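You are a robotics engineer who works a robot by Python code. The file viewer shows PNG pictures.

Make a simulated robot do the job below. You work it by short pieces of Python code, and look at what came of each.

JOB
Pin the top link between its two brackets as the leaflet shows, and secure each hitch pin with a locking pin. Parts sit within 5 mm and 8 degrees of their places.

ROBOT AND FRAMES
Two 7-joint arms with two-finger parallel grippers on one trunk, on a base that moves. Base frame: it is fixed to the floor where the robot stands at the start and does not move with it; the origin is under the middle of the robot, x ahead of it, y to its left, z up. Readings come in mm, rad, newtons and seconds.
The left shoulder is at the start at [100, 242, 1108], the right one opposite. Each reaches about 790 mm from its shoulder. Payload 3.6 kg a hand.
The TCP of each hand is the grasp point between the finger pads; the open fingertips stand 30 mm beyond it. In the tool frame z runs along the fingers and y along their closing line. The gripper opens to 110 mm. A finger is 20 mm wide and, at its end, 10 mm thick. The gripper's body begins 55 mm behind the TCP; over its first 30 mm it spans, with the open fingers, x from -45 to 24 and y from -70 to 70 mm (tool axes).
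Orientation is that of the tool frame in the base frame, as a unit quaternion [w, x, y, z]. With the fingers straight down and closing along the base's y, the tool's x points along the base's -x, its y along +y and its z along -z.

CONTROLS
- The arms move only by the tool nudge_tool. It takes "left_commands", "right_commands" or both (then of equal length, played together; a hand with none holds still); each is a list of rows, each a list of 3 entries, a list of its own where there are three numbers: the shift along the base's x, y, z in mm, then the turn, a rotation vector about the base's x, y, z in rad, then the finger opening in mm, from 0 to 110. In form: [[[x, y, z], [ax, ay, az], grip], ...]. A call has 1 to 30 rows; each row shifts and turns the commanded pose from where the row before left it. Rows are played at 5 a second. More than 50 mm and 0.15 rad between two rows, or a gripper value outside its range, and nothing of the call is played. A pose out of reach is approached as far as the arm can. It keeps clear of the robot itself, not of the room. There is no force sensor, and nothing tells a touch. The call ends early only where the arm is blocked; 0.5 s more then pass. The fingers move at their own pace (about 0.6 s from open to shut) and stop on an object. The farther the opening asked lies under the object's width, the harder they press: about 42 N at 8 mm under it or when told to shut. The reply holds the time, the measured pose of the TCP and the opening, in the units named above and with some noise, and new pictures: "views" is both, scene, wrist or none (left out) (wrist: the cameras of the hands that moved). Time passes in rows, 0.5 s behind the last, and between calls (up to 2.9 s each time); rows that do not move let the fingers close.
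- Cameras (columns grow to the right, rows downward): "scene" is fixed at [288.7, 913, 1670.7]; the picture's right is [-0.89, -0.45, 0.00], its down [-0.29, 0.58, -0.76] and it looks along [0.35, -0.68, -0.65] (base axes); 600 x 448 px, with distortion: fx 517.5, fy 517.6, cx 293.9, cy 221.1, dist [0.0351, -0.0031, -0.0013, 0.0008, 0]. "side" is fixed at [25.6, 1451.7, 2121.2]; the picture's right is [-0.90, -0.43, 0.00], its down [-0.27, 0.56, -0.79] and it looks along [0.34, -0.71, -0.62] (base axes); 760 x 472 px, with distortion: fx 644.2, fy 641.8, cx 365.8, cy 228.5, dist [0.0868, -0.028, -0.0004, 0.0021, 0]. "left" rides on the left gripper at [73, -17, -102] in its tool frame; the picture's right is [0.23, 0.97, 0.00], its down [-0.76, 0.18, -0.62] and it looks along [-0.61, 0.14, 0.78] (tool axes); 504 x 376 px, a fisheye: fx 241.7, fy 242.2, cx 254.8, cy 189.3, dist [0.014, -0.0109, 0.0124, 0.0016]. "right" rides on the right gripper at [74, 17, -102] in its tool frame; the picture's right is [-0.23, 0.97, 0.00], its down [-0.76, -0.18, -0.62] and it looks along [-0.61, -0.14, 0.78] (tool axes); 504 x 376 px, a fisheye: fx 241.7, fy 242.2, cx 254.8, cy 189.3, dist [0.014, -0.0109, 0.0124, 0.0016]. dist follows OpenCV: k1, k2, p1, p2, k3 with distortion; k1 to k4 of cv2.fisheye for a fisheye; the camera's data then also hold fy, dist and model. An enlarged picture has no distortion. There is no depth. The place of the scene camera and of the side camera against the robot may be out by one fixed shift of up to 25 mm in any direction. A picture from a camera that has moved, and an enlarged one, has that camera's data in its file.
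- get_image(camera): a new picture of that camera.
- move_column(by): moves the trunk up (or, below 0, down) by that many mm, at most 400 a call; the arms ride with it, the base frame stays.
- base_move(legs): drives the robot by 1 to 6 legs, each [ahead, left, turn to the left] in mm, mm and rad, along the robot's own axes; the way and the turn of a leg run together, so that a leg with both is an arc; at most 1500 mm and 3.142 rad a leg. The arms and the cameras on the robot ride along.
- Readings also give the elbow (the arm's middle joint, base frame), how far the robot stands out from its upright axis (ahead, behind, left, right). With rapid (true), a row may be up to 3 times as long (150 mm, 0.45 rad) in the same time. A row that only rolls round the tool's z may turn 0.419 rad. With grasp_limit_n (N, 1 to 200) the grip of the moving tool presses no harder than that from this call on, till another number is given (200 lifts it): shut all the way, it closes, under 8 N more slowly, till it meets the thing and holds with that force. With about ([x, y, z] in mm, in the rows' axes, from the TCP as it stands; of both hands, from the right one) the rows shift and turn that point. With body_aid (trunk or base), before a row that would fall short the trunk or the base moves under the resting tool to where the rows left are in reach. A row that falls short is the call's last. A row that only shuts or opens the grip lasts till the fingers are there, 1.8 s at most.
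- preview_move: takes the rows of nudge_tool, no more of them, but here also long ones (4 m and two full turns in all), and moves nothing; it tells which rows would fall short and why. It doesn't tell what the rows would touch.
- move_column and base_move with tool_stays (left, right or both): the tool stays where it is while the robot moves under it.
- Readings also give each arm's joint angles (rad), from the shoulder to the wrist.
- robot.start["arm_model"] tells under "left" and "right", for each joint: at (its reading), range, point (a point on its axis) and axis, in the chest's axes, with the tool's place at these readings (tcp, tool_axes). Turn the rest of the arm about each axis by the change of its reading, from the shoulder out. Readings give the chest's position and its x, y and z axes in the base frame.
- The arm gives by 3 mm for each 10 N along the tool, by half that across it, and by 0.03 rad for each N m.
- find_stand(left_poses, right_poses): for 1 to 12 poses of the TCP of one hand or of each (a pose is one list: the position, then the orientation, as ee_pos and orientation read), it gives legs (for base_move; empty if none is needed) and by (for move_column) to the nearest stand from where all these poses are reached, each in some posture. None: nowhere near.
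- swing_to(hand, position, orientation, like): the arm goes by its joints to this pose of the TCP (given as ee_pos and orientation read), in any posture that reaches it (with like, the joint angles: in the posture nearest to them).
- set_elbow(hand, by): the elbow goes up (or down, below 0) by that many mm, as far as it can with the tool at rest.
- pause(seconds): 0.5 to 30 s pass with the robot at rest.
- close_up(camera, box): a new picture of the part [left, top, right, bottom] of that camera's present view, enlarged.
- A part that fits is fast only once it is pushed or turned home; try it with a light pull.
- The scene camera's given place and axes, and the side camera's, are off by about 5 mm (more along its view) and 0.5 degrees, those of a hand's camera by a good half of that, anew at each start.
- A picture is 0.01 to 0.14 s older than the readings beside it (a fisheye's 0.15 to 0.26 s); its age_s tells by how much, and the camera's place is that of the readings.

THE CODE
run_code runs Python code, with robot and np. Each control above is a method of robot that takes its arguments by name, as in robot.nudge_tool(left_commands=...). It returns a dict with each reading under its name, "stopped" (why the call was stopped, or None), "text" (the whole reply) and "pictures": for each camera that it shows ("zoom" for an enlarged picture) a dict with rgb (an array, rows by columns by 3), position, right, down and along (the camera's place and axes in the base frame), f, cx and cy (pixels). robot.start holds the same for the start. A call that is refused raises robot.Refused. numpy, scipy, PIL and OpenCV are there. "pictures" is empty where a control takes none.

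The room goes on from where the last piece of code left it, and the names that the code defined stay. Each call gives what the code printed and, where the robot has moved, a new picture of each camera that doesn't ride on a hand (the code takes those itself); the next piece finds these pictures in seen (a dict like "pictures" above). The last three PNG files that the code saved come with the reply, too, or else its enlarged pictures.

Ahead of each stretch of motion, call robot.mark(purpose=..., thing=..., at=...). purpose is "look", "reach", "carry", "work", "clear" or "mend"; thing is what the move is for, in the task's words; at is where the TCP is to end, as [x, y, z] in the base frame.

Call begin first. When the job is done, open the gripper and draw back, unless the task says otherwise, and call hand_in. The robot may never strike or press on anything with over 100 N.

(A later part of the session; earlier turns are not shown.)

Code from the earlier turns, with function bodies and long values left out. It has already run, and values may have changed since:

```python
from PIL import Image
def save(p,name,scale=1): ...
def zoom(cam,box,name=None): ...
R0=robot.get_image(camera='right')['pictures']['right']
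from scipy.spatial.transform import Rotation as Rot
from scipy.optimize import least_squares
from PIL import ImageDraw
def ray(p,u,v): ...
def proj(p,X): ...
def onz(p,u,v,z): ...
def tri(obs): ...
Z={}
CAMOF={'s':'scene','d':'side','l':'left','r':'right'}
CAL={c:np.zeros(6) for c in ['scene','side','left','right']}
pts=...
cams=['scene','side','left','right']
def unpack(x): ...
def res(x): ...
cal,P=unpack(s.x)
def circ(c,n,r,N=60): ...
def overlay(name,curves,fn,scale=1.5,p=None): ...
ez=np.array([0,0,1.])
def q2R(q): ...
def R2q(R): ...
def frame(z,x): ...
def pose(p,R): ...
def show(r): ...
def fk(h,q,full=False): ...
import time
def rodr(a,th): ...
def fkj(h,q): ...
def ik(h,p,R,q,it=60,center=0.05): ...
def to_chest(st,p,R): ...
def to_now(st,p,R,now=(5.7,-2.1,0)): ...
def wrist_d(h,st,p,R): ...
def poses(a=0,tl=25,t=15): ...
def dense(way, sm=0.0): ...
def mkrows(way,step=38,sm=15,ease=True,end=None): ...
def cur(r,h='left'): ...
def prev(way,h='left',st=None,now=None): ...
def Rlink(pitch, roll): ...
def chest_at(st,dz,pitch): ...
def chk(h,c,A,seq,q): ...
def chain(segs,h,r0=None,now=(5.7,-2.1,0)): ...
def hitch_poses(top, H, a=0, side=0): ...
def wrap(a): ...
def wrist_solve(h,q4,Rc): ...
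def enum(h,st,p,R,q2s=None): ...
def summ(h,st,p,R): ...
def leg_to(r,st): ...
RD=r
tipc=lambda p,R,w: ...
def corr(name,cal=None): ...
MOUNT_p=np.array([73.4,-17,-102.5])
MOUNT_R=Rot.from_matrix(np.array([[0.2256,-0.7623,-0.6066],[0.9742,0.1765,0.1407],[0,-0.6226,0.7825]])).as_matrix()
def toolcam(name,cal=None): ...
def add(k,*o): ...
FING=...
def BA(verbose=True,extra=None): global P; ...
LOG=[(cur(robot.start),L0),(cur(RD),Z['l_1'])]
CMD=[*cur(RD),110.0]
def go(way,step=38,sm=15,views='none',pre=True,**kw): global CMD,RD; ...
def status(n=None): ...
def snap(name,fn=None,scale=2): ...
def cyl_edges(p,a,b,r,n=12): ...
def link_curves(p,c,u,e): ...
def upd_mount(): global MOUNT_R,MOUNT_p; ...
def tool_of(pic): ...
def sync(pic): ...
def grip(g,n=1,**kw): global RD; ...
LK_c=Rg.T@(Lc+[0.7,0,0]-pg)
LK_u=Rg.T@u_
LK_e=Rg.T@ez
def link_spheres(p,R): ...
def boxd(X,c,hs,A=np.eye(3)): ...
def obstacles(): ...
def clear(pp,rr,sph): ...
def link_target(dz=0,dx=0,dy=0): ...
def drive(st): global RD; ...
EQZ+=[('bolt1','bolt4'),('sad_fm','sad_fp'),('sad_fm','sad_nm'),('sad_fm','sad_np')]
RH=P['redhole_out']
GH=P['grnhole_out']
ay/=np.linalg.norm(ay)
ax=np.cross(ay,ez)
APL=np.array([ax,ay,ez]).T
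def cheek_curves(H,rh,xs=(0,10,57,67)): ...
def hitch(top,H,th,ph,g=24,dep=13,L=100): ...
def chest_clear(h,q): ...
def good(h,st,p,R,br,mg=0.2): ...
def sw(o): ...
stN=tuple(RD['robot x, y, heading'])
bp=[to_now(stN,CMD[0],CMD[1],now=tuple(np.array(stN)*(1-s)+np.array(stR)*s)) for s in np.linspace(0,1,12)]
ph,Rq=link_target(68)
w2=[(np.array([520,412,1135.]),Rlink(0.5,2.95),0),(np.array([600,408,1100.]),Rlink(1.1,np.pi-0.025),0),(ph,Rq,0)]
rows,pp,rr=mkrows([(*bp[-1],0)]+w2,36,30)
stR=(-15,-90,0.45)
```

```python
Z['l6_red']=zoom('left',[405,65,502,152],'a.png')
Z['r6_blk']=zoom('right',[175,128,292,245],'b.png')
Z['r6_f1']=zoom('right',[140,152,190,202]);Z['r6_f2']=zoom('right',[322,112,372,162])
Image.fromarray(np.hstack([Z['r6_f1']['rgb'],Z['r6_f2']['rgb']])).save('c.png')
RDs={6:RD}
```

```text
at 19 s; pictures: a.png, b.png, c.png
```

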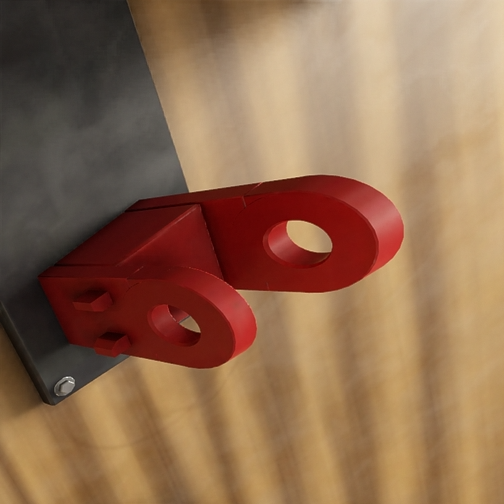

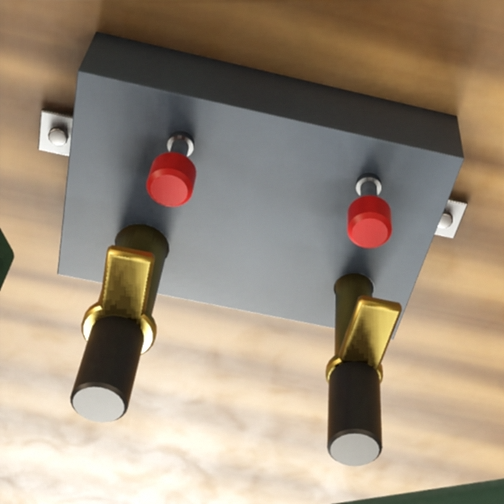

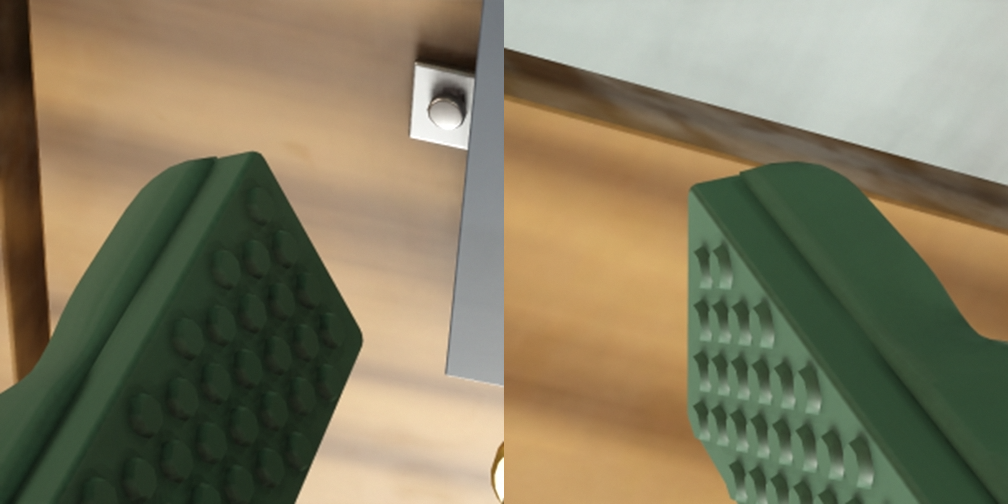

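```python
LOGS={'left':LOG,'right':[(cur(robot.start,'right'),R0),(cur(RD,'right'),Z['r6_0'])]}
MT={}
def upd_mount():
    global MOUNT_p,MOUNT_R
    for h in LOGS:
        ps=[];rs=[]
        for (p,R),pic in LOGS[h]:
            Rm=np.array([pic['right'],pic['down'],pic['along']]).T; ps.append(R.T@(pic['position']-p)); rs.append(R.T@Rm)
        MT[h]=(np.mean(ps,0),Rot.from_matrix(np.array(rs)).mean().as_matrix(),np.std(ps,0))
    MOUNT_p,MOUNT_R=MT['left'][:2]
upd_mount(); print(MT)
def mount(h,cal=None):
    k=(cal or CAL)[h]; return MT[h][0]+MT[h][1]@k[:3],MT[h][1]@Rot.from_rotvec(k[3:]*1e-3).as_matrix()
def toolcam(name,cal=None):
    p=dict(Z[name]); mp,R2=mount(CAMOF[name[0]],cal); p.update(position=mp,right=R2[:,0],down=R2[:,1],along=R2[:,2]); return p
def toolpose(name,cal=None):
    c=corr(name,cal); mp,mR=mount(CAMOF[name[0]],cal); R=np.array([c['right'],c['down'],c['along']]).T@mR.T; return c['position']-R@mp,R
FING+=[('r6_f1',[9.8,-55,30],259,150),('r6_f1',[-9.8,-55,30],364,341),('r6_f2',[9.8,55,30],184,186),('r6_f2',[-9.8,55,30],184,415)]
add('thin_top',('r6_blk',354.5,449)); add('thick_top',('r6_blk',98.5,404)); add('knobA',('r6_blk',369,233)); add('knobB',('r6_blk',169,191))
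add('c1',('r6_blk',79,70)); add('c1b',('r6_blk',97,31)); add('c2',('r6_blk',58,274)); add('c4',('r6_blk',463,157)); add('c4b',('r6_blk',457,115))
add('redhole_out',('l6_red',175,325)); add('redhole_far_in',('l6_red',298,244)); add('bolt1',('l6_red',66,386)); add('rb1',('l6_red',40,276))
TP={'Lbig':[('s3_big','l3_0',None,None),('s4_l','l4_0',213,253.5),('s6_big','l6_0',361,157.5)],
    'Lsmall':[('s5_l','l5_0',73.5,116),('s6_small','l6_0',263.5,160.5),('d6_l','l6_0',76,207)]}
TP['Lbig']=TP['Lbig'][1:]
TPX={'Lbig':LK_c+179.4*LK_u+22*LK_e,'Lsmall':LK_c-179.4*LK_u+22*LK_e}
KNOWN=[]
TK=[('s1_hand','l1_blk',[0,-55,30],339,309.5,3),('s2_h','l2_0',[-9.8,-26,30],364/1.5,349/1.5,3),('s2_h','l2_0',[-9.8,26,30],485/1.5,411/1.5,3)]
def BA(verbose=True,extra=None,show=None):
    global P
    names=list(pts); tn=list(TP); used=sorted({a for k in names for a,_,_ in pts[k]}|{o[0] for k in tn for o in TP[k]}|{o[0] for o in TK})
    hs=sorted({o[1] for k in tn for o in TP[k]}|{o[1] for o in TK})
    stops=sorted({a.split('_')[0] for a in used+hs if a[0] in'lr'}); keys=cams+stops
    X0=np.array([P[k] if k in P else tri([(corr(a),u,v) for a,u,v in pts[k]])[0] for k in names]+[TPX[k] for k in tn]); n=6*len(keys)
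    byimg={a:np.array([(i,u,v) for i,k in enumerate(names) for b,u,v in pts[k] if b==a]) for a in used}
    def unpack(x):
        cal={c:x[6*i:6*i+6] for i,c in enumerate(keys)}; cal['S']=x[n:n+3]; return cal,x[n+3:].reshape(-1,3)
    def res(x,lab=None):
        cal,X=unpack(x); Q=dict(zip(names+tn,X)); r=[]
        C={a:corr(a,cal) for a in used}; T={a:toolpose(a,cal) for a in hs}
        for a in used:
            o=byimg[a]
            if len(o)==0: continue
            e=(proj(C[a],X[o[:,0].astype(int)])-o[:,1:]); r+=list(e.ravel()/1.0)
            if lab is not None: lab+=[(a,names[int(i)],ee) for i,ee in zip(o[:,0],e)]
        for k in tn:
            for a,b,u,v in TP[k]:
                e=proj(C[a],T[b][0]+T[b][1]@Q[k])[0]-[u,v]; r+=list(e/1.5)
                if lab is not None: lab.append((a,k,e))
        for a,b,Y,u,v,s in TK: r+=list((proj(C[a],T[b][0]+T[b][1]@np.array(Y))[0]-[u,v])/s)
        for a,Y,u,v in FING: r+=list((proj(toolcam(a,cal),Y)[0]-[u,v])/4)
        for c in ['scene','side']: r+=list(cal[c]/[4,4,7,6,6,6])
        for c in ['left','right']: r+=list(cal[c]/[2.5,2.5,3,5,5,5])
        for c in stops: r+=list(cal[c]/[0.8,0.8,0.8,1.5,1.5,1.5])
        r+=list(cal['S']/12)
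        r+=[(Q[a][2]-Q[b][2])/0.3 for a,b in EQZ]
        for a in('c1','c3','c4'): r+=list((Q[a]-Q[a+'b'])[:2]/0.3)
        L=np.linalg.norm(Q['redhole_out']-Q['grnhole_out'])
        r.append((Q['big'][2]-Q['c1b'][2]-44)/1.0); r.append((np.linalg.norm(Q['big']-Q['small'])-L)/0.3); r.append((np.linalg.norm(Q['Lbig']-Q['Lsmall'])-L)/0.3)
        r+=list((Q['Lbig']-(LK_c+179.4*LK_u+22*LK_e))/3)+list((Q['Lsmall']-(LK_c-179.4*LK_u+22*LK_e))/3)
        if extra: r+=extra(Q)
        return np.array(r)
    x0=np.r_[np.concatenate([CAL.get(c,np.zeros(6)) for c in keys]),CAL['S'],X0.ravel()]
    s=least_squares(res,x0,loss='soft_l1',max_nfev=20); cal,X=unpack(s.x); CAL.update(cal); P=dict(zip(names,X)); TPX.update(zip(tn,X[len(names):]))
    lab=[];res(s.x,lab); sd=np.sqrt(np.diag(np.linalg.inv(s.jac.T@s.jac)))[n+3:].reshape(-1,3)
    if verbose:
        for k,v in cal.items(): print(k,v)
        print('rms',np.sqrt(np.mean(s.fun**2)),'outliers',[(a,k,e) for a,k,e in lab if np.abs(e).max()>2.5])
        for k,x,d in zip(names+tn,X,sd):
            if show is None or k in show or k in tn: print(k,x,d)
SHOW=['thin_top','thick_top','knobA','knobB','c1b','redhole_out','redhole_far_in','grnhole_out','grnhole_far_in']
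t0=time.time();BA(show=SHOW);print(time.time()-t0, LK_c+179.4*LK_u+22*LK_e, LK_c-179.4*LK_u+22*LK_e)
```

```text
{'left': (array([  73.62,  -17.1 , -103.49]), array([[ 0.23, -0.76, -0.61],
       [ 0.97,  0.18,  0.14],
       [-0.  , -0.62,  0.78]]), array([1.03, 0.39, 0.69])), 'right': (array([  74.87,   17.23, -103.6 ]), array([[-0.23, -0.76, -0.61],
       [ 0.97, -0.18, -0.14],
       [-0.  , -0.62,  0.78]]), array([0.26, 0.67, 0.15]))}
scene [-2.5  -2.73  1.55  6.01 -0.04  2.51]
side [ 2.14  3.34 -0.59  2.32 -1.97  4.63]
left [-1.73  0.31 -2.58  3.49 -2.53  2.36]
right [ 1.15 -4.29  7.84  2.98  2.65  1.11]
l [-0.1  -0.29 -0.27  0.5   0.8  -0.3 ]
l1 [ 0.53 -0.3  -0.45 -0.22 -0.34 -0.46]
l2 [-0.11 -0.02 -0.07 -0.03  0.04  0.02]
l4 [-0.2  -0.3   0.14  0.02  0.07  0.15]
l5 [ 0.01 -0.15  1.34 -0.5   0.31  0.34]
l6 [-0.26  0.48 -0.26  1.53  0.54  0.2 ]
r [-0.28 -0.04  0.29  0.04  0.61  0.25]
r1 [ 0.11 -0.05  0.2   0.51 -0.18 -1.66]
r6 [ 0.38  1.19 -0.35  0.   -0.89  2.19]
S [ 2.49  0.69 -4.8 ]
rms 0.7625439694618583 outliers [('d_red', 'sad_fp', array([ 0.53, -3.19])), ('l5_blk', 'knobA', array([ 2.67, -0.58])), ('l5_blk', 'knobB', array([2.87, 0.66])), ('l5_blk', 'c1', array([-1.09, -2.55])), ('l5_blk', 'c3', array([0.96, 3.24])), ('r6_blk', 'knobB', array([ 0.09, -2.74])), ('s5_l', 'Lsmall', array([ 0.44, -4.11]))]
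thin_top [ 580.88  -23.07 1026.62] [0.56 0.54 0.75]
thick_top [ 577.37 -132.99 1026.61] [0.61 0.62 0.76]
knobA [516.06 -31.3  956.68] [0.55 0.59 0.9 ]
knobB [ 513.02 -120.94  956.6 ] [0.6  0.61 0.91]
c1b [ 486.82 -168.75  879.17] [0.62 0.7  1.02]
redhole_out [595.14 246.31 979.47] [0.63 0.65 0.9 ]
redhole_far_in [652.24 244.29 979.3 ] [0.7  0.69 0.91]
grnhole_out [606.44 605.12 979.45] [1.08 1.21 0.94]
grnhole_far_in [663.44 603.62 979.46] [1.14 1.23 0.99]
Lbig [-160.89   -3.49   -6.76] [0.88 0.9  1.1 ]
Lsmall [197.91  -5.88   4.29] [0.77 1.78 2.07]
15.991920232772827 [-162.27   -4.23   -4.98] [196.51  -6.92  -2.7 ]
at 19 s; pictures: none, as the robot has not moved
```

```python
Z['l6_t']=zoom('left',[170,20,365,225])
from scipy.ndimage import map_coordinates,gaussian_filter
def yellow(p):
    a=p['rgb'].astype(float); return (a[...,1]-a[...,2])/(a.sum(2)+30)
for k in['l3_t','l4_t','l5_t','l6_t']:
    a=gaussian_filter(Z[k]['rgb'].astype(float),(2,0.7,0)); out=[]
    for v,(ul,ur) in {8:(231,406),100:(213,372),200:(195,336)}.items():
        g=np.linalg.norm(np.gradient(a[v],axis=0),axis=1); e=[]
        for u in(ul,ur):
            i=u-7+np.argmax(g[u-7:u+8]); e.append(i+0.5*(g[i-1]-g[i+1])/(g[i-1]-2*g[i]+g[i+1]))
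        out+=e+[e[1]-e[0]]
    print(k,np.array(out))
Image.fromarray(np.hstack([Z[k]['rgb'] for k in['l4_t','l5_t','l6_t']])).save('a.png')
```

```text
l3_t [231.79 406.99 175.2  215.06 374.47 159.41 196.92 339.25 142.33]
l4_t [233.07 405.16 172.09 216.09 372.34 156.26 197.63 337.76 140.13]
l5_t [235.75 405.76 170.01 217.92 373.8  155.88 198.85 338.67 139.82]
l6_t [235.19 406.03 170.84 217.67 373.72 156.04 198.83 338.84 140.01]
at 19 s; pictures: a.png
```

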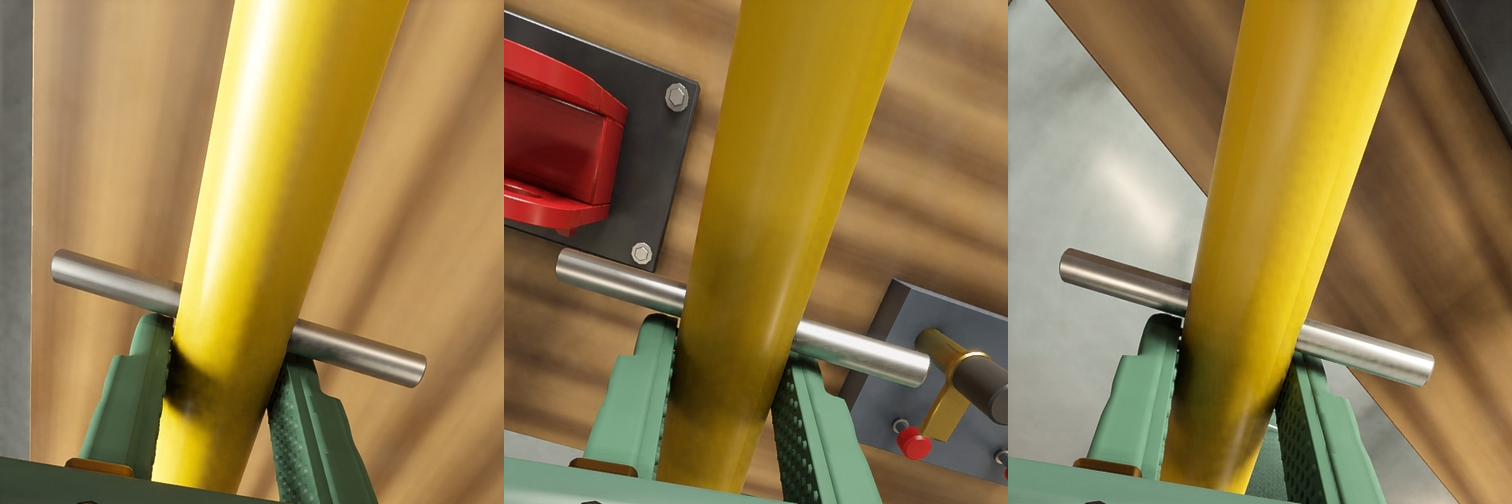

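```python
def upd_plate():
    global RH,GH,ax,ay,APL
    RH=P['redhole_out'].copy();GH=P['grnhole_out'].copy(); d=(GH+P['grnhole_far_in'])-(RH+P['redhole_far_in']); d[2]=0; ay=d/np.linalg.norm(d); ax=np.cross(ay,ez); APL=np.array([ax,ay,ez]).T
upd_plate()
LK0=(LK_c.copy(),LK_u.copy(),LK_e.copy())
u2=(TPX['Lbig']-TPX['Lsmall']);u2/=np.linalg.norm(u2)
LK_u=(LK_u+u2)/np.linalg.norm(LK_u+u2); LK_e=LK_e-LK_u*(LK_e@LK_u); LK_e/=np.linalg.norm(LK_e); LK_c=(TPX['Lbig']+TPX['Lsmall'])/2-22*LK_e; LK_c[2]=LK0[0][2]+1
print(LK_c,LK_u,LK_e)
sync(Z['l6_0']); ph,Rq=link_target(68)
w2=[(np.array([520,412,1135.]),Rlink(0.5,2.95),0),(np.array([600,408,1100.]),Rlink(1.1,np.pi-0.025),0),(ph,Rq,0)]
go(w2,step=32,sm=30)
snap('l7_0','a.png')
```

```text
[18.14 -0.11 18.68] [-1.    0.01 -0.02] [ 0.02 -0.21 -0.98]
sync [0.5  1.19 0.46] [-0.43  0.59  0.55]
rows 19 t 23.7 stopped None tcp [ 614.   406.2 1048.6] -cmd [-1.76 -0.55 -2.66] rot(mrad) [-2.72  7.88  4.77] grip 33.4
 q [1.234, 0.377, -0.532, 1.297, -2.541, 0.827, 1.285] elbow [163.6, 375.8, 973.6] chest [60.9, -53.0, 1111.5]
at 24 s; pictures: scene, side, a.png
```

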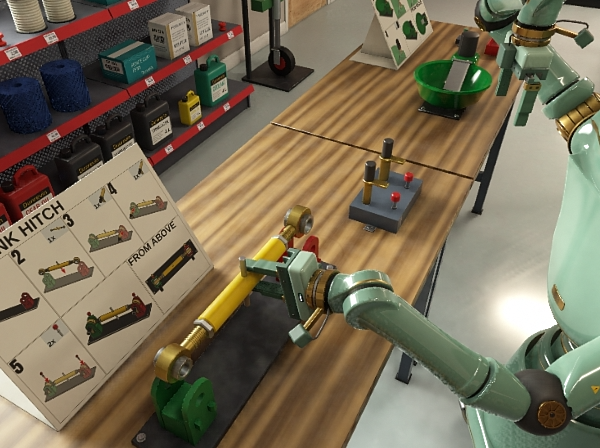

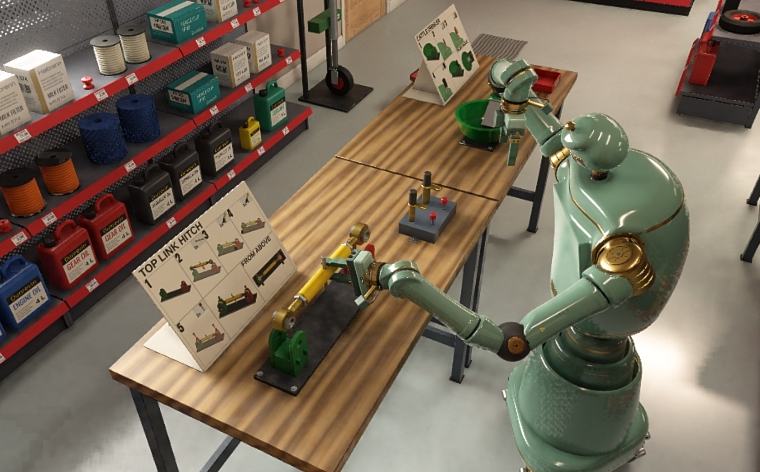

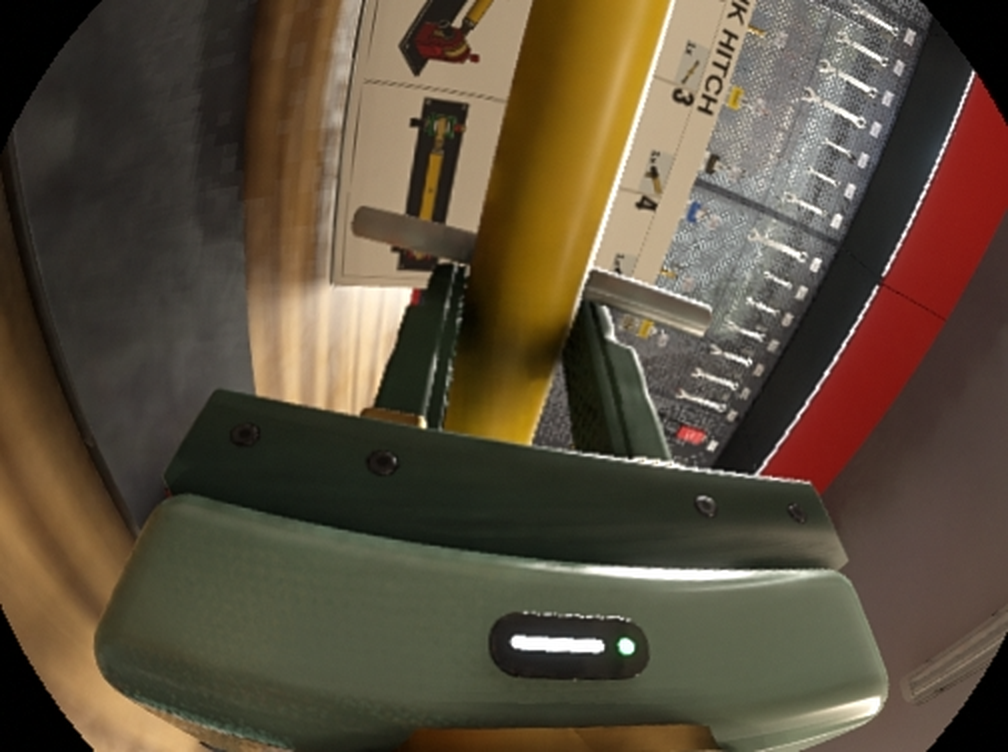

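```python
def eye_curves(c,u,e,which,L=179.4):
    cs=[]
    for s,rb,rs,rr in[(1,13,19,30),(-1,10,16,26)]:
        if s!=which: continue
        E=c+s*L*u
        cs+=[circ(E+22*e,e,rs-0.5),circ(E+22*e,e,rb+1.8),circ(E+11*e,e,rr-0.5),circ(E-11*e,e,rr-0.5)]
    return cs
Z['s7_g']=zoom('scene',[135,335,235,430]); Z['s7_r']=zoom('scene',[255,195,345,285]); Z['d7_g']=zoom('side',[255,298,335,378]); Z['d7_r']=zoom('side',[325,215,400,290])
Z['r7_0']=robot.get_image(camera='right')['pictures']['right']; save(Z['r7_0'],'c.png',2)
p,R=toolpose('l7_0'); c7,u7,e7=p+R@LK_c,R@LK_u,R@LK_e
print(APL.T@(c7+179.4*u7-RH),APL.T@(c7-179.4*u7-GH))
overlay('s7_g',eye_curves(c7,u7,e7,-1),'a.png',1.6); overlay('s7_r',eye_curves(c7,u7,e7,1),'b.png',1.6)
```

```text
[34.17  0.58 66.11] [33.07  0.38 64.63]
at 24 s; pictures: c.png, a.png, b.png
```

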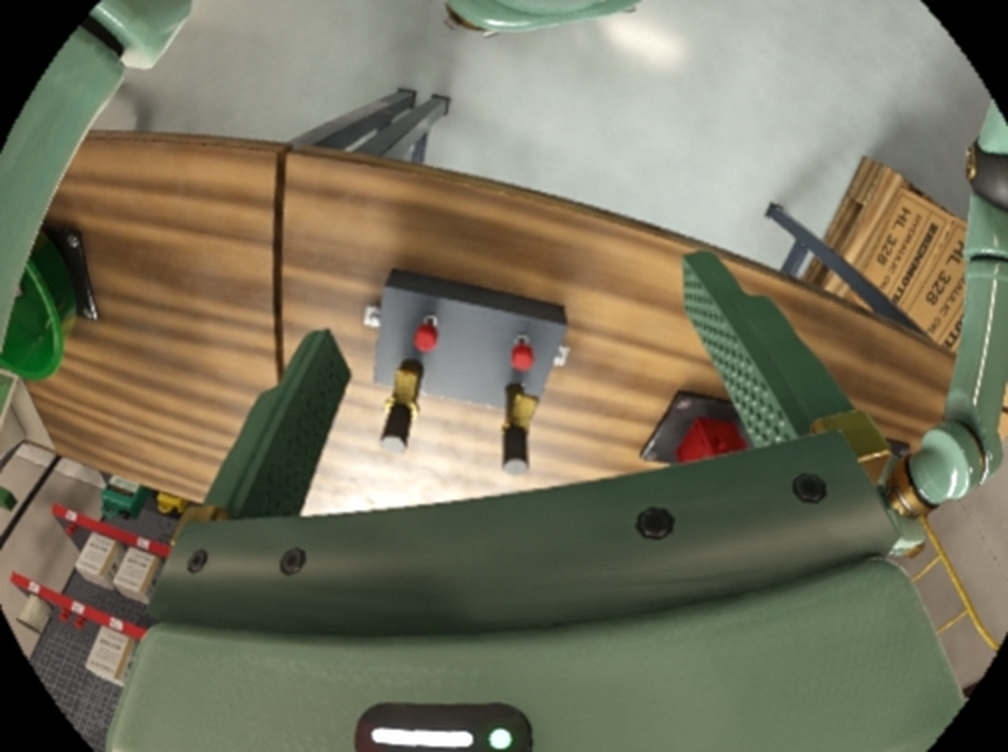

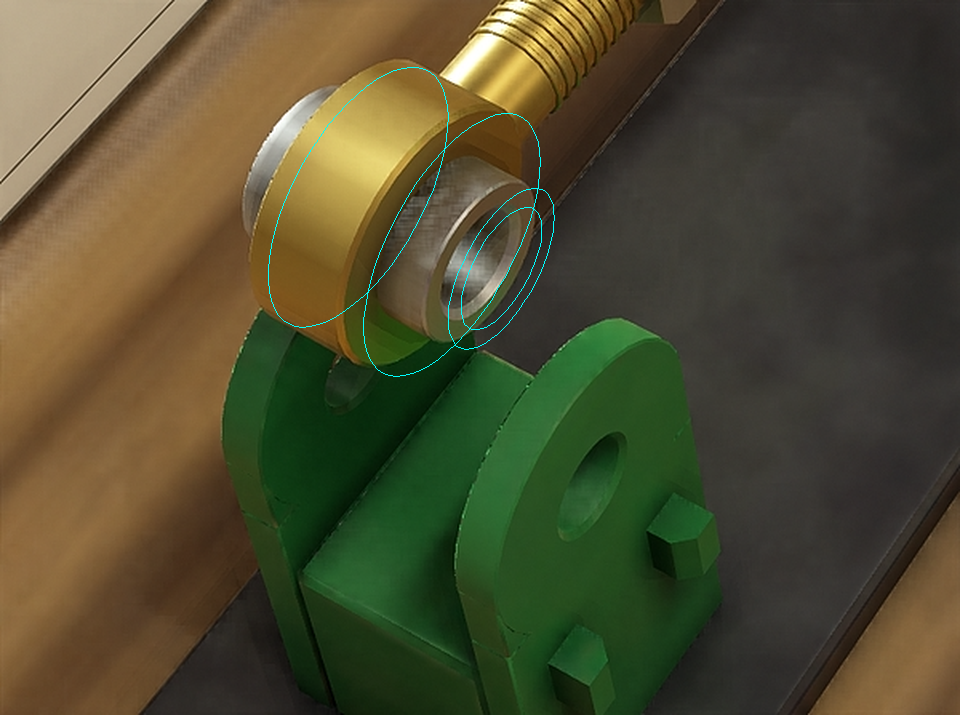

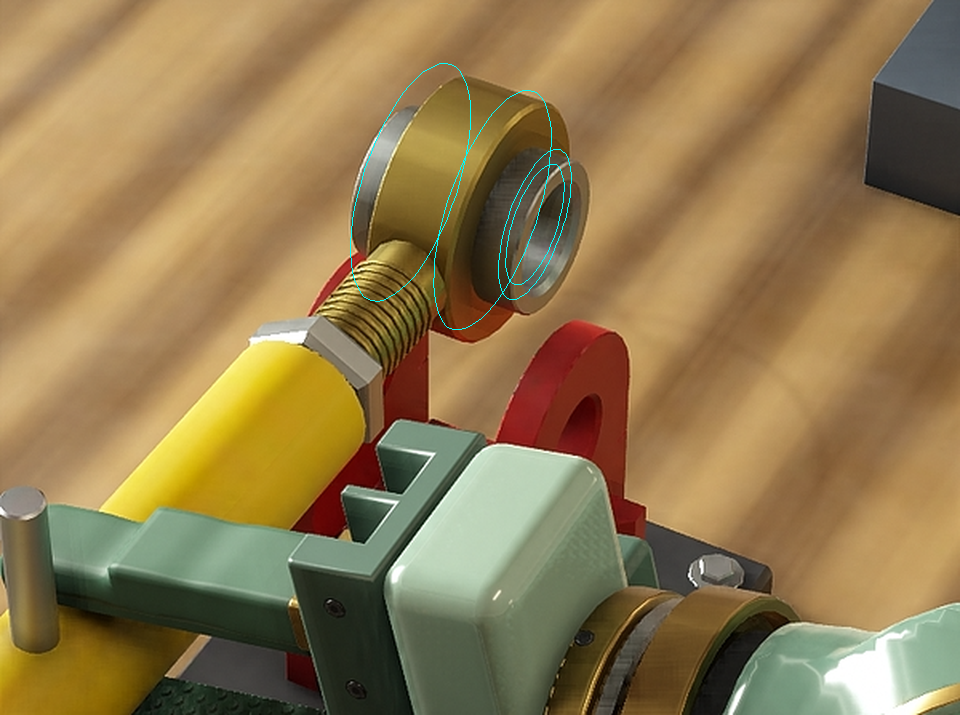

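```python
def sd_cyl(X,c,n,r,h,rin=None):
    d=X-c; a=d@n; rad=np.linalg.norm(d-a[...,None]*n,axis=-1); q=np.maximum(rad-r,np.abs(a)-h)
    return q if rin is None else np.maximum(q,rin-rad)
def sd_box(X,c,A,hs): return (np.abs((X-c)@A)-np.array(hs)).max(-1)
def sd_bracket(X,H,rh):
    L=(X-H)@APL; x,y,z=L[...,0],L[...,1],L[...,2]; rad=np.hypot(y,z)
    prof=np.maximum(np.where(z>0,rad-29.7,np.abs(y)-29.7),rh-rad)
    ch=np.maximum(prof,np.abs(np.abs(x-33.5)-28.5)-4.8)
    return np.minimum(ch,np.maximum(np.maximum(np.abs(x-33.5)-23,np.abs(y)-29),z+37))
def sd_link(X,c,u,e):
    d=np.minimum(sd_cyl(X,c,u,17,112),sd_cyl(X,c,u,11,156)); d=np.minimum(d,sd_cyl(X,c,np.cross(u,e),4.5,55))
    for s,rb,rs,rr in[(1,13,19,30),(-1,10,16,26)]:
        E=c+s*LH*u; d=np.minimum(d,np.minimum(sd_cyl(X,E,e,rs-.3,21.7,rb+1),sd_cyl(X,E,e,rr-.6,10.5,rb+1))); d=np.minimum(d,sd_cyl(X,c+s*113*u,u,19,5))
    return d
def sd_hand(X,p,R,w):
    d=np.minimum(sd_box(X,p+R@[-10,0,-95],R,[36,72,42]),sd_cyl(X,p+R@[0,0,-190],R[:,2],50,70))
    for s in(1,-1): d=np.minimum(d,sd_box(X,p+R@[0,s*(w/2+8),-14],R,[11,8.5,45]))
    return d
LH=179.4
def visible(cam,X,sdf,far=330):
    d=cam['position']-X; L=np.linalg.norm(d,axis=1,keepdims=True); d/=L
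    ts=np.r_[np.arange(1.5,40,1.0),np.arange(40,far,3.)]
    Y=X[:,None]+d[:,None]*np.minimum(ts[None,:,None],L[:,None]-45); return (sdf(Y)>-0.15).all(1)
GR={}
def grads(name):
    if name not in GR or GR[name][0] is not Z[name]['rgb']:
        a=np.sqrt(Z[name]['rgb'].astype(float)+8)*16
        GR[name]=(Z[name]['rgb'],np.stack([gaussian_filter(a[...,c],0.9,order=(0,1)) for c in range(3)],-1),np.stack([gaussian_filter(a[...,c],0.9,order=(1,0)) for c in range(3)],-1))
    return GR[name][1:]
def edge_fit(model,sdf,x0,sig,imgs,radii=(10,6,4,3,2.5),extra=None,camf=None,draw=None,neff=6):
    x0=np.array(x0,float);sig=np.array(sig,float);x=x0.copy(); camf=camf or (lambda n,x:CM[n]); CM={n:corr(n) for n in imgs}
    for rad in radii:
        M={}
        for n in imgs:
            cam=camf(n,x); cs=model(x,cam,n); uv=[proj(cam,c) for c in cs]; tg=np.vstack([np.gradient(a,axis=0) for a in uv]); uv=np.vstack(uv); X=np.vstack(cs)
            tl=np.linalg.norm(tg,axis=1); nr=np.stack([tg[:,1],-tg[:,0]],1)/(tl[:,None]+1e-9); Hh_,Ww=Z[n]['rgb'].shape[:2]
            ok=(uv[:,0]>12)&(uv[:,0]<Ww-12)&(uv[:,1]>12)&(uv[:,1]<Hh_-12)&((X-cam['position'])@cam['along']>20)
            ok[ok]&=visible(cam,X[ok],lambda Y:sdf(Y,x,n))
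            gx,gy=grads(n); ss=np.arange(-rad,rad+.01,0.25); S=uv[ok][:,None]+nr[ok][:,None]*ss[None,:,None]
            g=np.sqrt(sum((map_coordinates(gx[...,c],[S[...,1],S[...,0]],order=1)*nr[ok][:,:1]+map_coordinates(gy[...,c],[S[...,1],S[...,0]],order=1)*nr[ok][:,1:])**2 for c in range(3)))
            pk=np.zeros_like(g,bool); pk[:,1:-1]=(g[:,1:-1]>=g[:,2:])&(g[:,1:-1]>g[:,:-2])
            sc=np.minimum(g,25)*pk*np.exp(-ss**2/(2*(rad*0.7)**2)); j=sc.argmax(1); i=np.arange(len(j)); good_=(sc[i,j]>0)&(g[i,j]>2.5)
            idx=np.where(ok)[0][good_]; M[n]=(idx,S[i,j][good_],nr[idx],np.minimum(g[i,j][good_]/12,1)**.5)
        def res(x):
            r=[]
            for n in imgs:
                idx,m,nr,w=M[n]
                if len(idx)==0: continue
                cam=camf(n,x); e=((proj(cam,np.vstack(model(x,cam,n))[idx])-m)*nr).sum(1); s_=max(rad/3,0.9)
                r.append(w*np.sign(e)*s_*np.sqrt(np.log1p((e/s_)**2))/np.sqrt(neff))
            r.append((x-x0)/sig)
            if extra: r.append(np.array(extra(x)))
            return np.concatenate(r)
        s=least_squares(res,x,x_scale=sig,max_nfev=8); x=s.x
    sd=np.sqrt(np.diag(np.linalg.inv(s.jac.T@s.jac))); info={}
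    for n in imgs:
        idx,m,nr,w=M[n]; cam=camf(n,x); uv=proj(cam,np.vstack(model(x,cam,n))[idx]) if len(idx) else np.zeros((0,2)); e=((uv-m)*nr).sum(1); info[n]=(len(idx),round(float(np.median(np.abs(e))),2) if len(idx) else None)
        if draw and n in draw:
            sc=1.7; im=Image.fromarray(Z[n]['rgb']); im=im.resize((int(im.width*sc),int(im.height*sc)),Image.LANCZOS); d=ImageDraw.Draw(im)
            for a in (uv+.5)*sc-.5: d.ellipse([a[0]-1,a[1]-1,a[0]+1,a[1]+1],fill=(0,255,255))
            im.save(draw[n])
    print(info); return x,sd
def link_pose(x,base):
    c,u,e=base; Rr=Rot.from_rotvec(APL@x[3:6]*1e-3).as_matrix(); return c+APL@x[:3],Rr@u,Rr@e
def link_model(c,u,e,cam,tube=True,eyes=(1,-1)):
    f=np.cross(u,e); cs=[]
    if tube: cs+=cyl_edges(cam,c-100*u,c+100*u,17,50)+cyl_edges(cam,c-52*f,c+52*f,4.5,26)+[circ(c+s*55*f,f,4.2,16) for s in(1,-1)]
    for s,rb,rs,rr in[(1,13,19,30),(-1,10,16,26)]:
        if s not in eyes: continue
        E=c+s*LH*u
        for k in(1,-1): cs+=[circ(E+k*21.8*e,e,rs-0.3,48),circ(E+k*22*e,e,rb+2,40),circ(E+k*10.5*e,e,rr-0.4,70)]
        cs+=cyl_edges(cam,E-9*e,E+9*e,rr,8)
    return cs
def sd_fixed(Y): return np.minimum(sd_bracket(Y,RH,13.3),sd_bracket(Y,GH,10.3))
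Z['l7_t']=zoom('left',[170,20,365,225])
pH,RHd=toolpose('l7_0'); base=link_pose(np.array([0,0,0,0,0,-26.]),(c7,u7,e7))
im7=['s7_g','s7_r','d7_g','d7_r','l7_t']
x,sd=edge_fit(lambda x,cam,n:link_model(*link_pose(x,base),cam),lambda Y,x,n:np.minimum(np.minimum(sd_fixed(Y),sd_link(Y,*link_pose(x,base))),sd_hand(Y,pH,RHd,33.4)),np.zeros(6),[3,3,3,20,30,20],im7,draw={'s7_g':'a.png','s7_r':'b.png','l7_t':'c.png'})
c,u,e=link_pose(x,base); print(x,sd); print(APL.T@(c+LH*u-RH),APL.T@(c-LH*u-GH),APL.T@e)
```

```text
{'s7_g': (216, 0.73), 's7_r': (203, 0.52), 'd7_g': (227, 0.52), 'd7_r': (242, 0.48), 'l7_t': (70, 0.41)}
[-0.16  0.14 -1.05  3.89 -9.85  0.53] [0.09 0.11 0.11 0.7  3.29 0.41]
[29.43  0.77 64.31] [37.48  0.48 64.31] [-1.    0.02 -0.  ]
at 24 s; pictures: a.png, b.png, c.png
```

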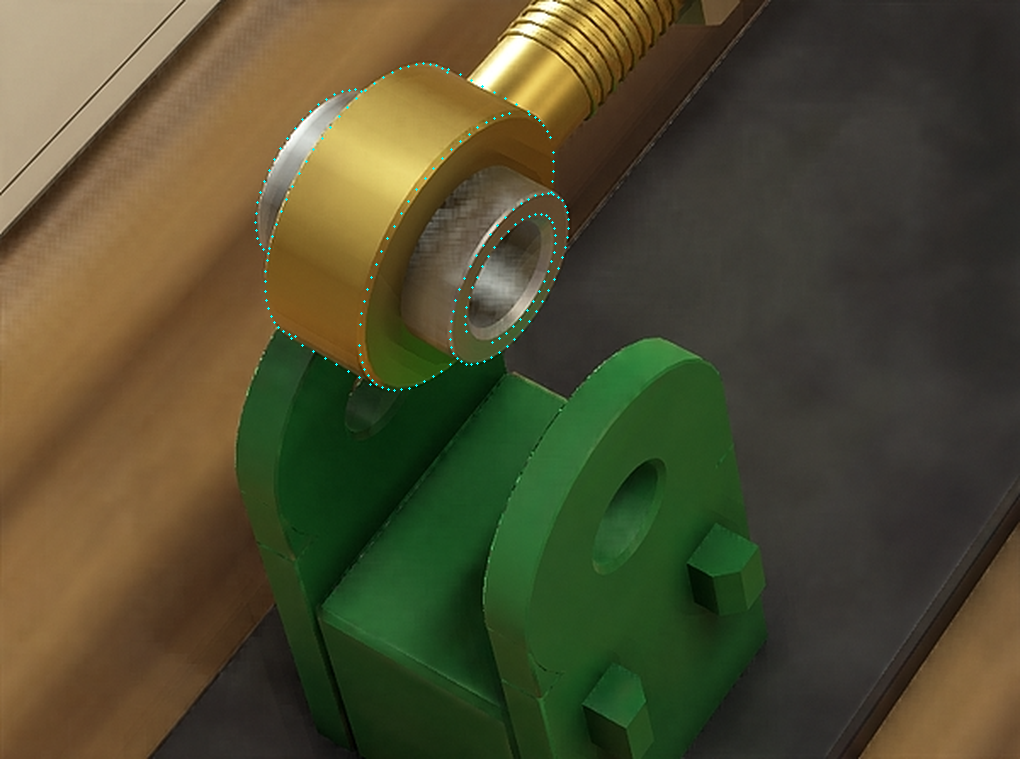

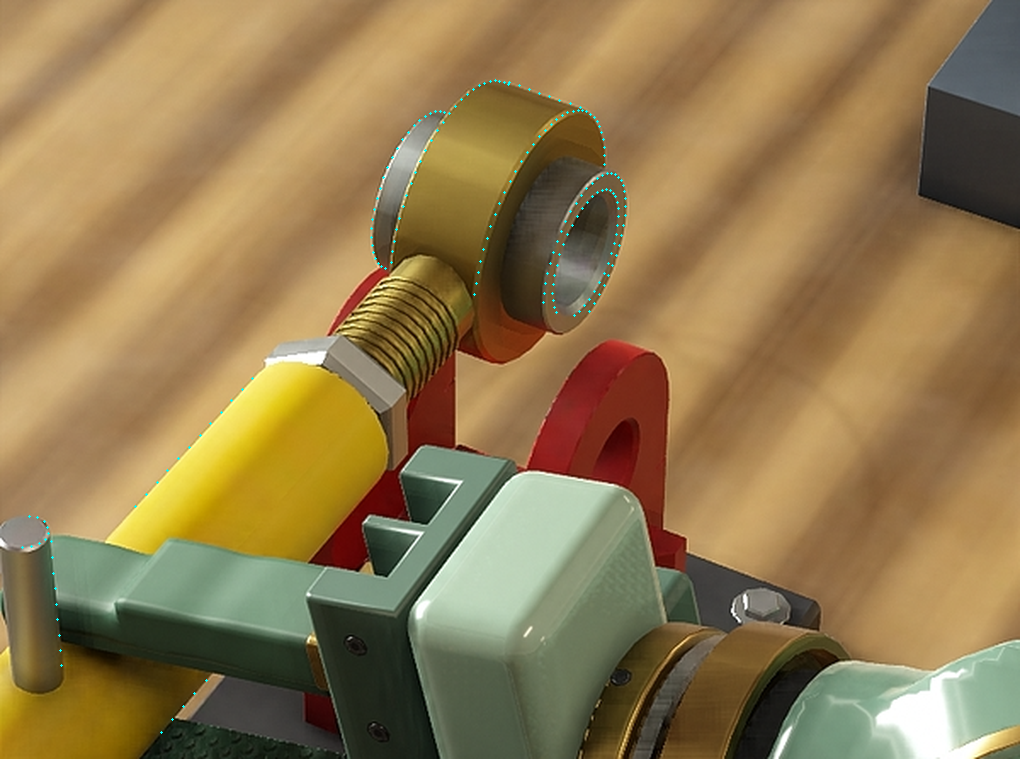

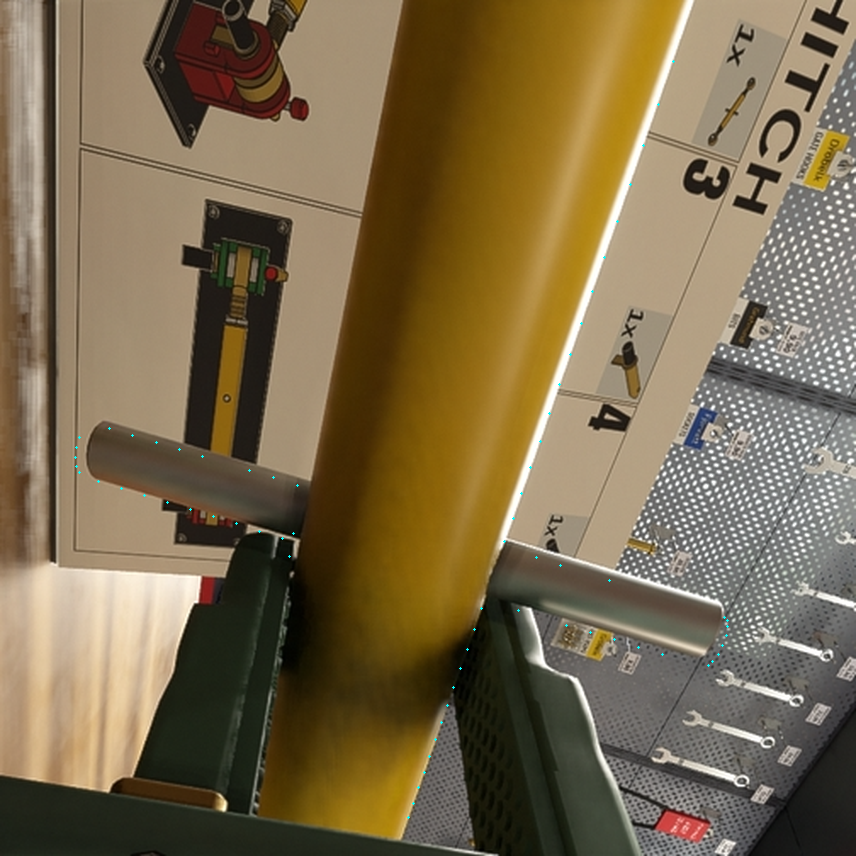

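```python
def bracket_model(C,cam,d,rh):
    # C: middle of the pin axis; d=(half gap, half outer, radius)
    cs=[]; th=np.linspace(0,np.pi,40); R_=d[2]
    for x in(-d[1],-d[0],d[0],d[1]):
        c=C+x*ax; cs+=[c+R_*(np.outer(np.cos(th),ay)+np.outer(np.sin(th),ez)),circ(c,ax,rh,36)]
        for s in(1,-1): cs.append(np.linspace(c+s*R_*ay-2*ez,c+s*R_*ay-(34 if abs(x)==d[0] else 80)*ez,14))
    return cs
def sd_br(Y,C,d,rh):
    L=(Y-C)@APL; x,y,z=L[...,0],L[...,1],L[...,2]; rad=np.hypot(y,z)
    prof=np.maximum(np.where(z>0,rad,np.abs(y))-d[2]+.1,rh+.1-rad)
    ch=np.maximum(prof,np.abs(np.abs(x)-(d[0]+d[1])/2)-(d[1]-d[0])/2+.1)
    return np.minimum(ch,np.maximum(np.maximum(np.abs(x)-23,np.abs(y)-29),z+37))
RC=RH+33.5*ax;GC=GH+33.5*ax
BD0=np.array([23.5,33.5,29.8])
def local(name,C,rh,dims=True,draw=None,occ=None):
    cam=corr(name); v=C-cam['position'];v/=np.linalg.norm(v); a=np.cross(v,ez);a/=np.linalg.norm(a); b=np.cross(v,a)
    f=lambda x:C+x[0]*a+x[1]*b
    x,sd=edge_fit(lambda x,cam,n:bracket_model(f(x),cam,BD0+x[2:5],rh+x[5]),lambda Y,x,n:sd_br(Y,f(x),BD0+x[2:5],rh+x[5]) if occ is None else np.minimum(occ(Y),sd_br(Y,f(x),BD0+x[2:5],rh+x[5])),np.zeros(6),[2,2]+[0.5 if dims else 0.01]*4,[name],radii=(5,3,2.5,2),draw=draw and {name:draw})
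    return x,proj(cam,f(x))[0]
for n in['s_red','d_red','l1_red','l5_red','l6_red','r_red']: print(local(n,RC,13.5,draw='a.png' if n=='s_red' else None))
for n in['s_grn','d_grn']: print(local(n,GC,10.5,draw='b.png' if n=='s_grn' else None))
```

```text
{'s_red': (309, 0.47)}
(array([-0.13,  0.22,  0.34, -0.34, -0.19,  0.49]), array([283.49, 161.73]))
{'d_red': (311, 0.47)}
(array([-0.01,  0.12,  0.35, -0.35, -0.2 ,  0.49]), array([341.24, 167.32]))
{'l1_red': (308, 0.27)}
(array([ 0.1 ,  0.26,  0.22, -0.37, -0.2 , -0.24]), array([286.39, 329.49]))
{'l5_red': (287, 0.48)}
(array([-0.02,  0.34,  0.3 , -0.36, -0.04, -0.47]), array([210.9 , 276.84]))
{'l6_red': (311, 0.29)}
(array([ 0.32,  0.4 ,  0.32, -0.69, -0.29, -0.23]), array([243.18, 279.12]))
{'r_red': (315, 0.25)}
(array([ 0.1 ,  0.09,  0.14, -0.29, -0.36,  0.01]), array([178.45, 283.15]))
{'s_grn': (307, 0.29)}
(array([-0.15,  0.17,  0.03, -0.12, -0.34,  0.47]), array([295.62, 181.65]))
{'d_grn': (309, 0.26)}
(array([-0.08, -0.08,  0.04, -0.17, -0.23,  0.42]), array([378.66, 135.37]))
at 24 s; pictures: a.png, b.png
```

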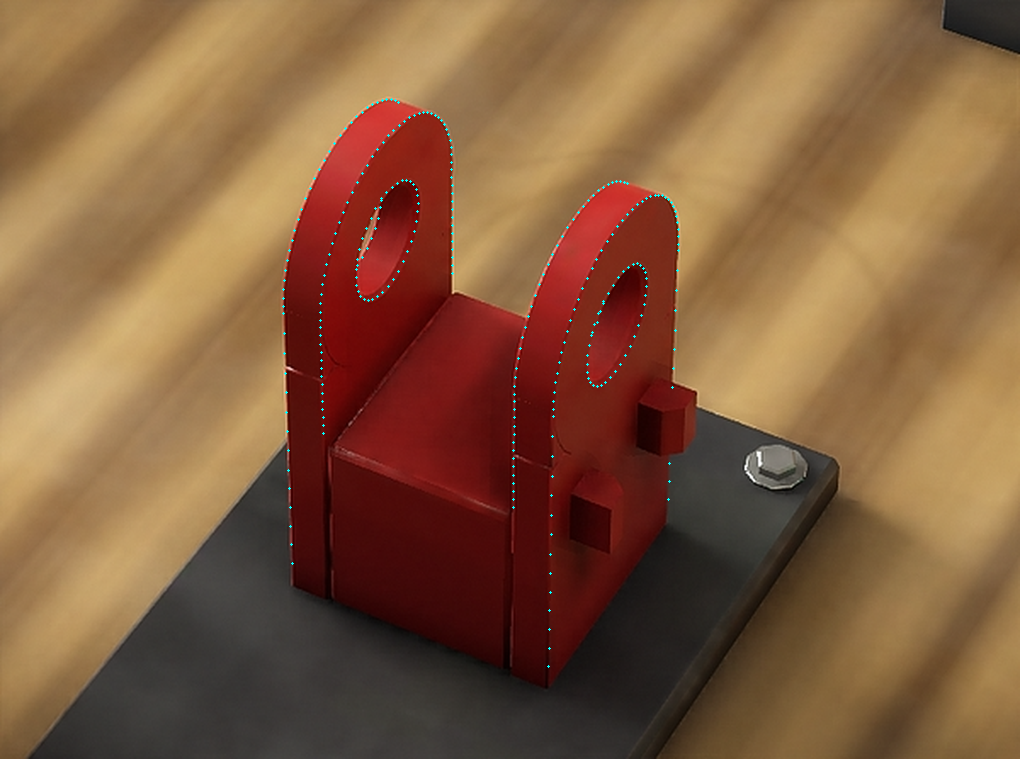

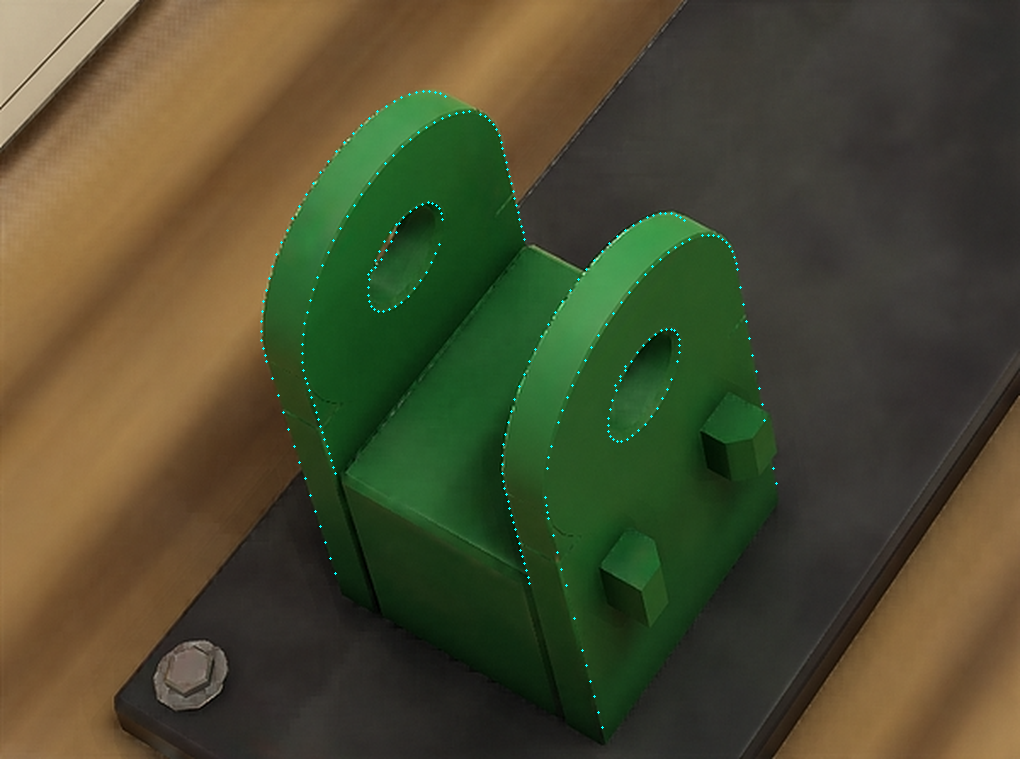

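```python
BD0=np.array([23.75,33.2,29.55])
LD=np.array([17,4.5,55.])
def tube_model(c,u,e,cam,d):
    f=np.cross(u,e); return cyl_edges(cam,c-100*u,c+100*u,d[0],60)+cyl_edges(cam,c-50*f,c+50*f,d[1],30)+[circ(c+s*(d[2]-0.4)*f,f,d[1]-0.2,24) for s in(1,-1)]
def sd_tube(Y,c,u,e,d): return np.minimum(sd_cyl(Y,c,u,d[0]-.3,112),sd_cyl(Y,c,np.cross(u,e),d[1]-.4,d[2]-.6))
Lc2=(P['big']+P['small'])/2-22*ez; b2=(Lc2,(P['big']-P['small'])/np.linalg.norm(P['big']-P['small']),ez); print(Lc2)
T23={'l2_t':(*toolpose('l2_t'),52),'l3_t':(*toolpose('l3_t'),33.4),'l7_t':(*toolpose('l7_t'),33.4)}
def sd_fing(Y,p,R,w):
    d=sd_box(Y,p+R@[0,0,-75],R,[22,66,20])
    for s in(1,-1): d=np.minimum(d,sd_box(Y,p+R@[0,s*(w/2+7),-14],R,[10.5,7,44.5]))
    return d
for n in['l2_t','l3_t']:
    x,sd=edge_fit(lambda x,cam,n:tube_model(*link_pose(x,b2),cam,LD+x[6:9]),lambda Y,x,n:np.minimum(sd_tube(Y,*link_pose(x,b2),LD+x[6:9]),sd_fing(Y,*T23[n])),np.zeros(9),[2,2,0.1,1,1,10,1,1,3],[n],draw={n:'a.png'})
    print(n,x,LD+x[6:9])
```

```text
[905.64 -27.77 901.  ]
{'l2_t': (170, 0.24)}
l2_t [ 0.75  1.38  0.    0.02 -0.02  1.41  0.05 -0.62  0.43] [17.05  3.88 55.43]
{'l3_t': (131, 0.26)}
l3_t [-0.22  0.79  0.    0.01  0.01 -0.57 -0.27 -0.8  -0.38] [16.73  3.7  54.62]
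at 24 s; pictures: a.png
```

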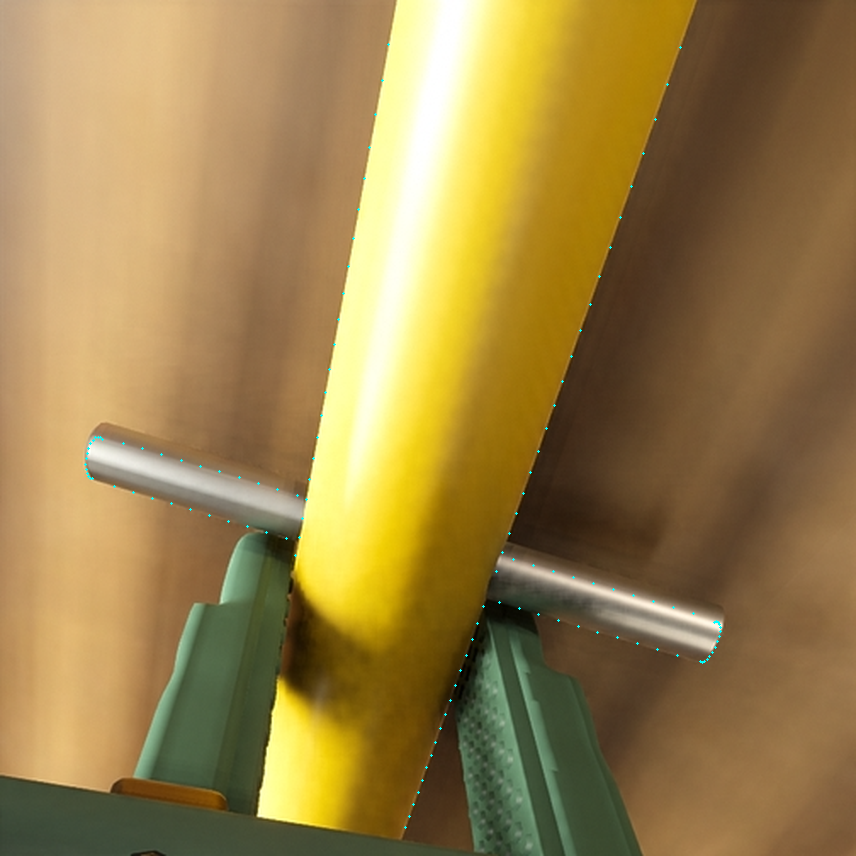

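```python
LD=np.array([16.9,4.9,55.])
def link_model(c,u,e,cam,tube=True,eyes=(1,-1)):
    cs=tube_model(c,u,e,cam,LD) if tube else []
    for s,rb,rs,rr in[(1,13,19,30),(-1,10,16,26)]:
        if s not in eyes: continue
        E=c+s*LH*u
        for k in(1,-1): cs+=[circ(E+k*21.8*e,e,rs-0.3,48),circ(E+k*22*e,e,rb+2,40),circ(E+k*10.5*e,e,rr-0.4,70)]
        cs+=cyl_edges(cam,E-9*e,E+9*e,rr,8)
    return cs
def sd_link(X,c,u,e):
    d=np.minimum(sd_tube(X,c,u,e,LD),sd_cyl(X,c,u,11,156))
    for s,rb,rs,rr in[(1,13,19,30),(-1,10,16,26)]:
        E=c+s*LH*u; d=np.minimum(d,np.minimum(sd_cyl(X,E,e,rs-.3,21.7,rb+1),sd_cyl(X,E,e,rr-.6,10.5,rb+1))); d=np.minimum(d,sd_cyl(X,c+s*113*u,u,19,5))
    return d
def fit_link(base,imgs,hands,sig=(3,3,3,20,30,20),draw=None,radii=(8,5,3,2.5),occ=None):
    def sdf(Y,x,n):
        d=np.minimum(sd_fixed(Y),sd_link(Y,*link_pose(x,base)))
        for h,T in hands.items(): d=np.minimum(d,sd_fing(Y,*T) if CAMOF[n[0]]==h else sd_hand(Y,*T))
        return d if occ is None else np.minimum(d,occ(Y))
    x,sd=edge_fit(lambda x,cam,n:link_model(*link_pose(x,base),cam),sdf,np.zeros(6),sig,imgs,draw=draw,radii=radii)
    c,u,e=link_pose(x,base); print('big',APL.T@(c+LH*u-RC),'small',APL.T@(c-LH*u-GC),'e',(APL.T@e*1000).round(),'sd',sd); return c,u,e
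H7={'left':T23['l7_t']}
LKW=fit_link(base,im7[:4],H7)
fit_link(LKW,['l7_t'],H7,draw={'l7_t':'a.png'},radii=(10,6,3,2.5));
fit_link(LKW,im7,H7);
```

```text
{'s7_g': (218, 0.59), 's7_r': (213, 0.49), 'd7_g': (228, 0.52), 'd7_r': (274, 0.45)}
big [-3.96  0.54 64.08] small [ 4.17  0.25 63.94] e [-1000.    23.     2.] sd [0.25 0.34 0.43 0.97 3.22 0.56]
{'l7_t': (128, 0.27)}
big [-0.69  0.49 65.09] small [ 7.81  0.19 64.28] e [-1000.    24.    17.] sd [ 0.39  0.19  0.09  2.11  7.27 13.93]
{'s7_g': (210, 0.73), 's7_r': (213, 0.49), 'd7_g': (227, 0.51), 'd7_r': (274, 0.46), 'l7_t': (98, 0.65)}
big [-4.17  0.96 64.44] small [ 3.88  0.67 64.46] e [-1000.    23.     1.] sd [0.08 0.11 0.1  0.69 3.06 0.41]
at 24 s; pictures: a.png
```

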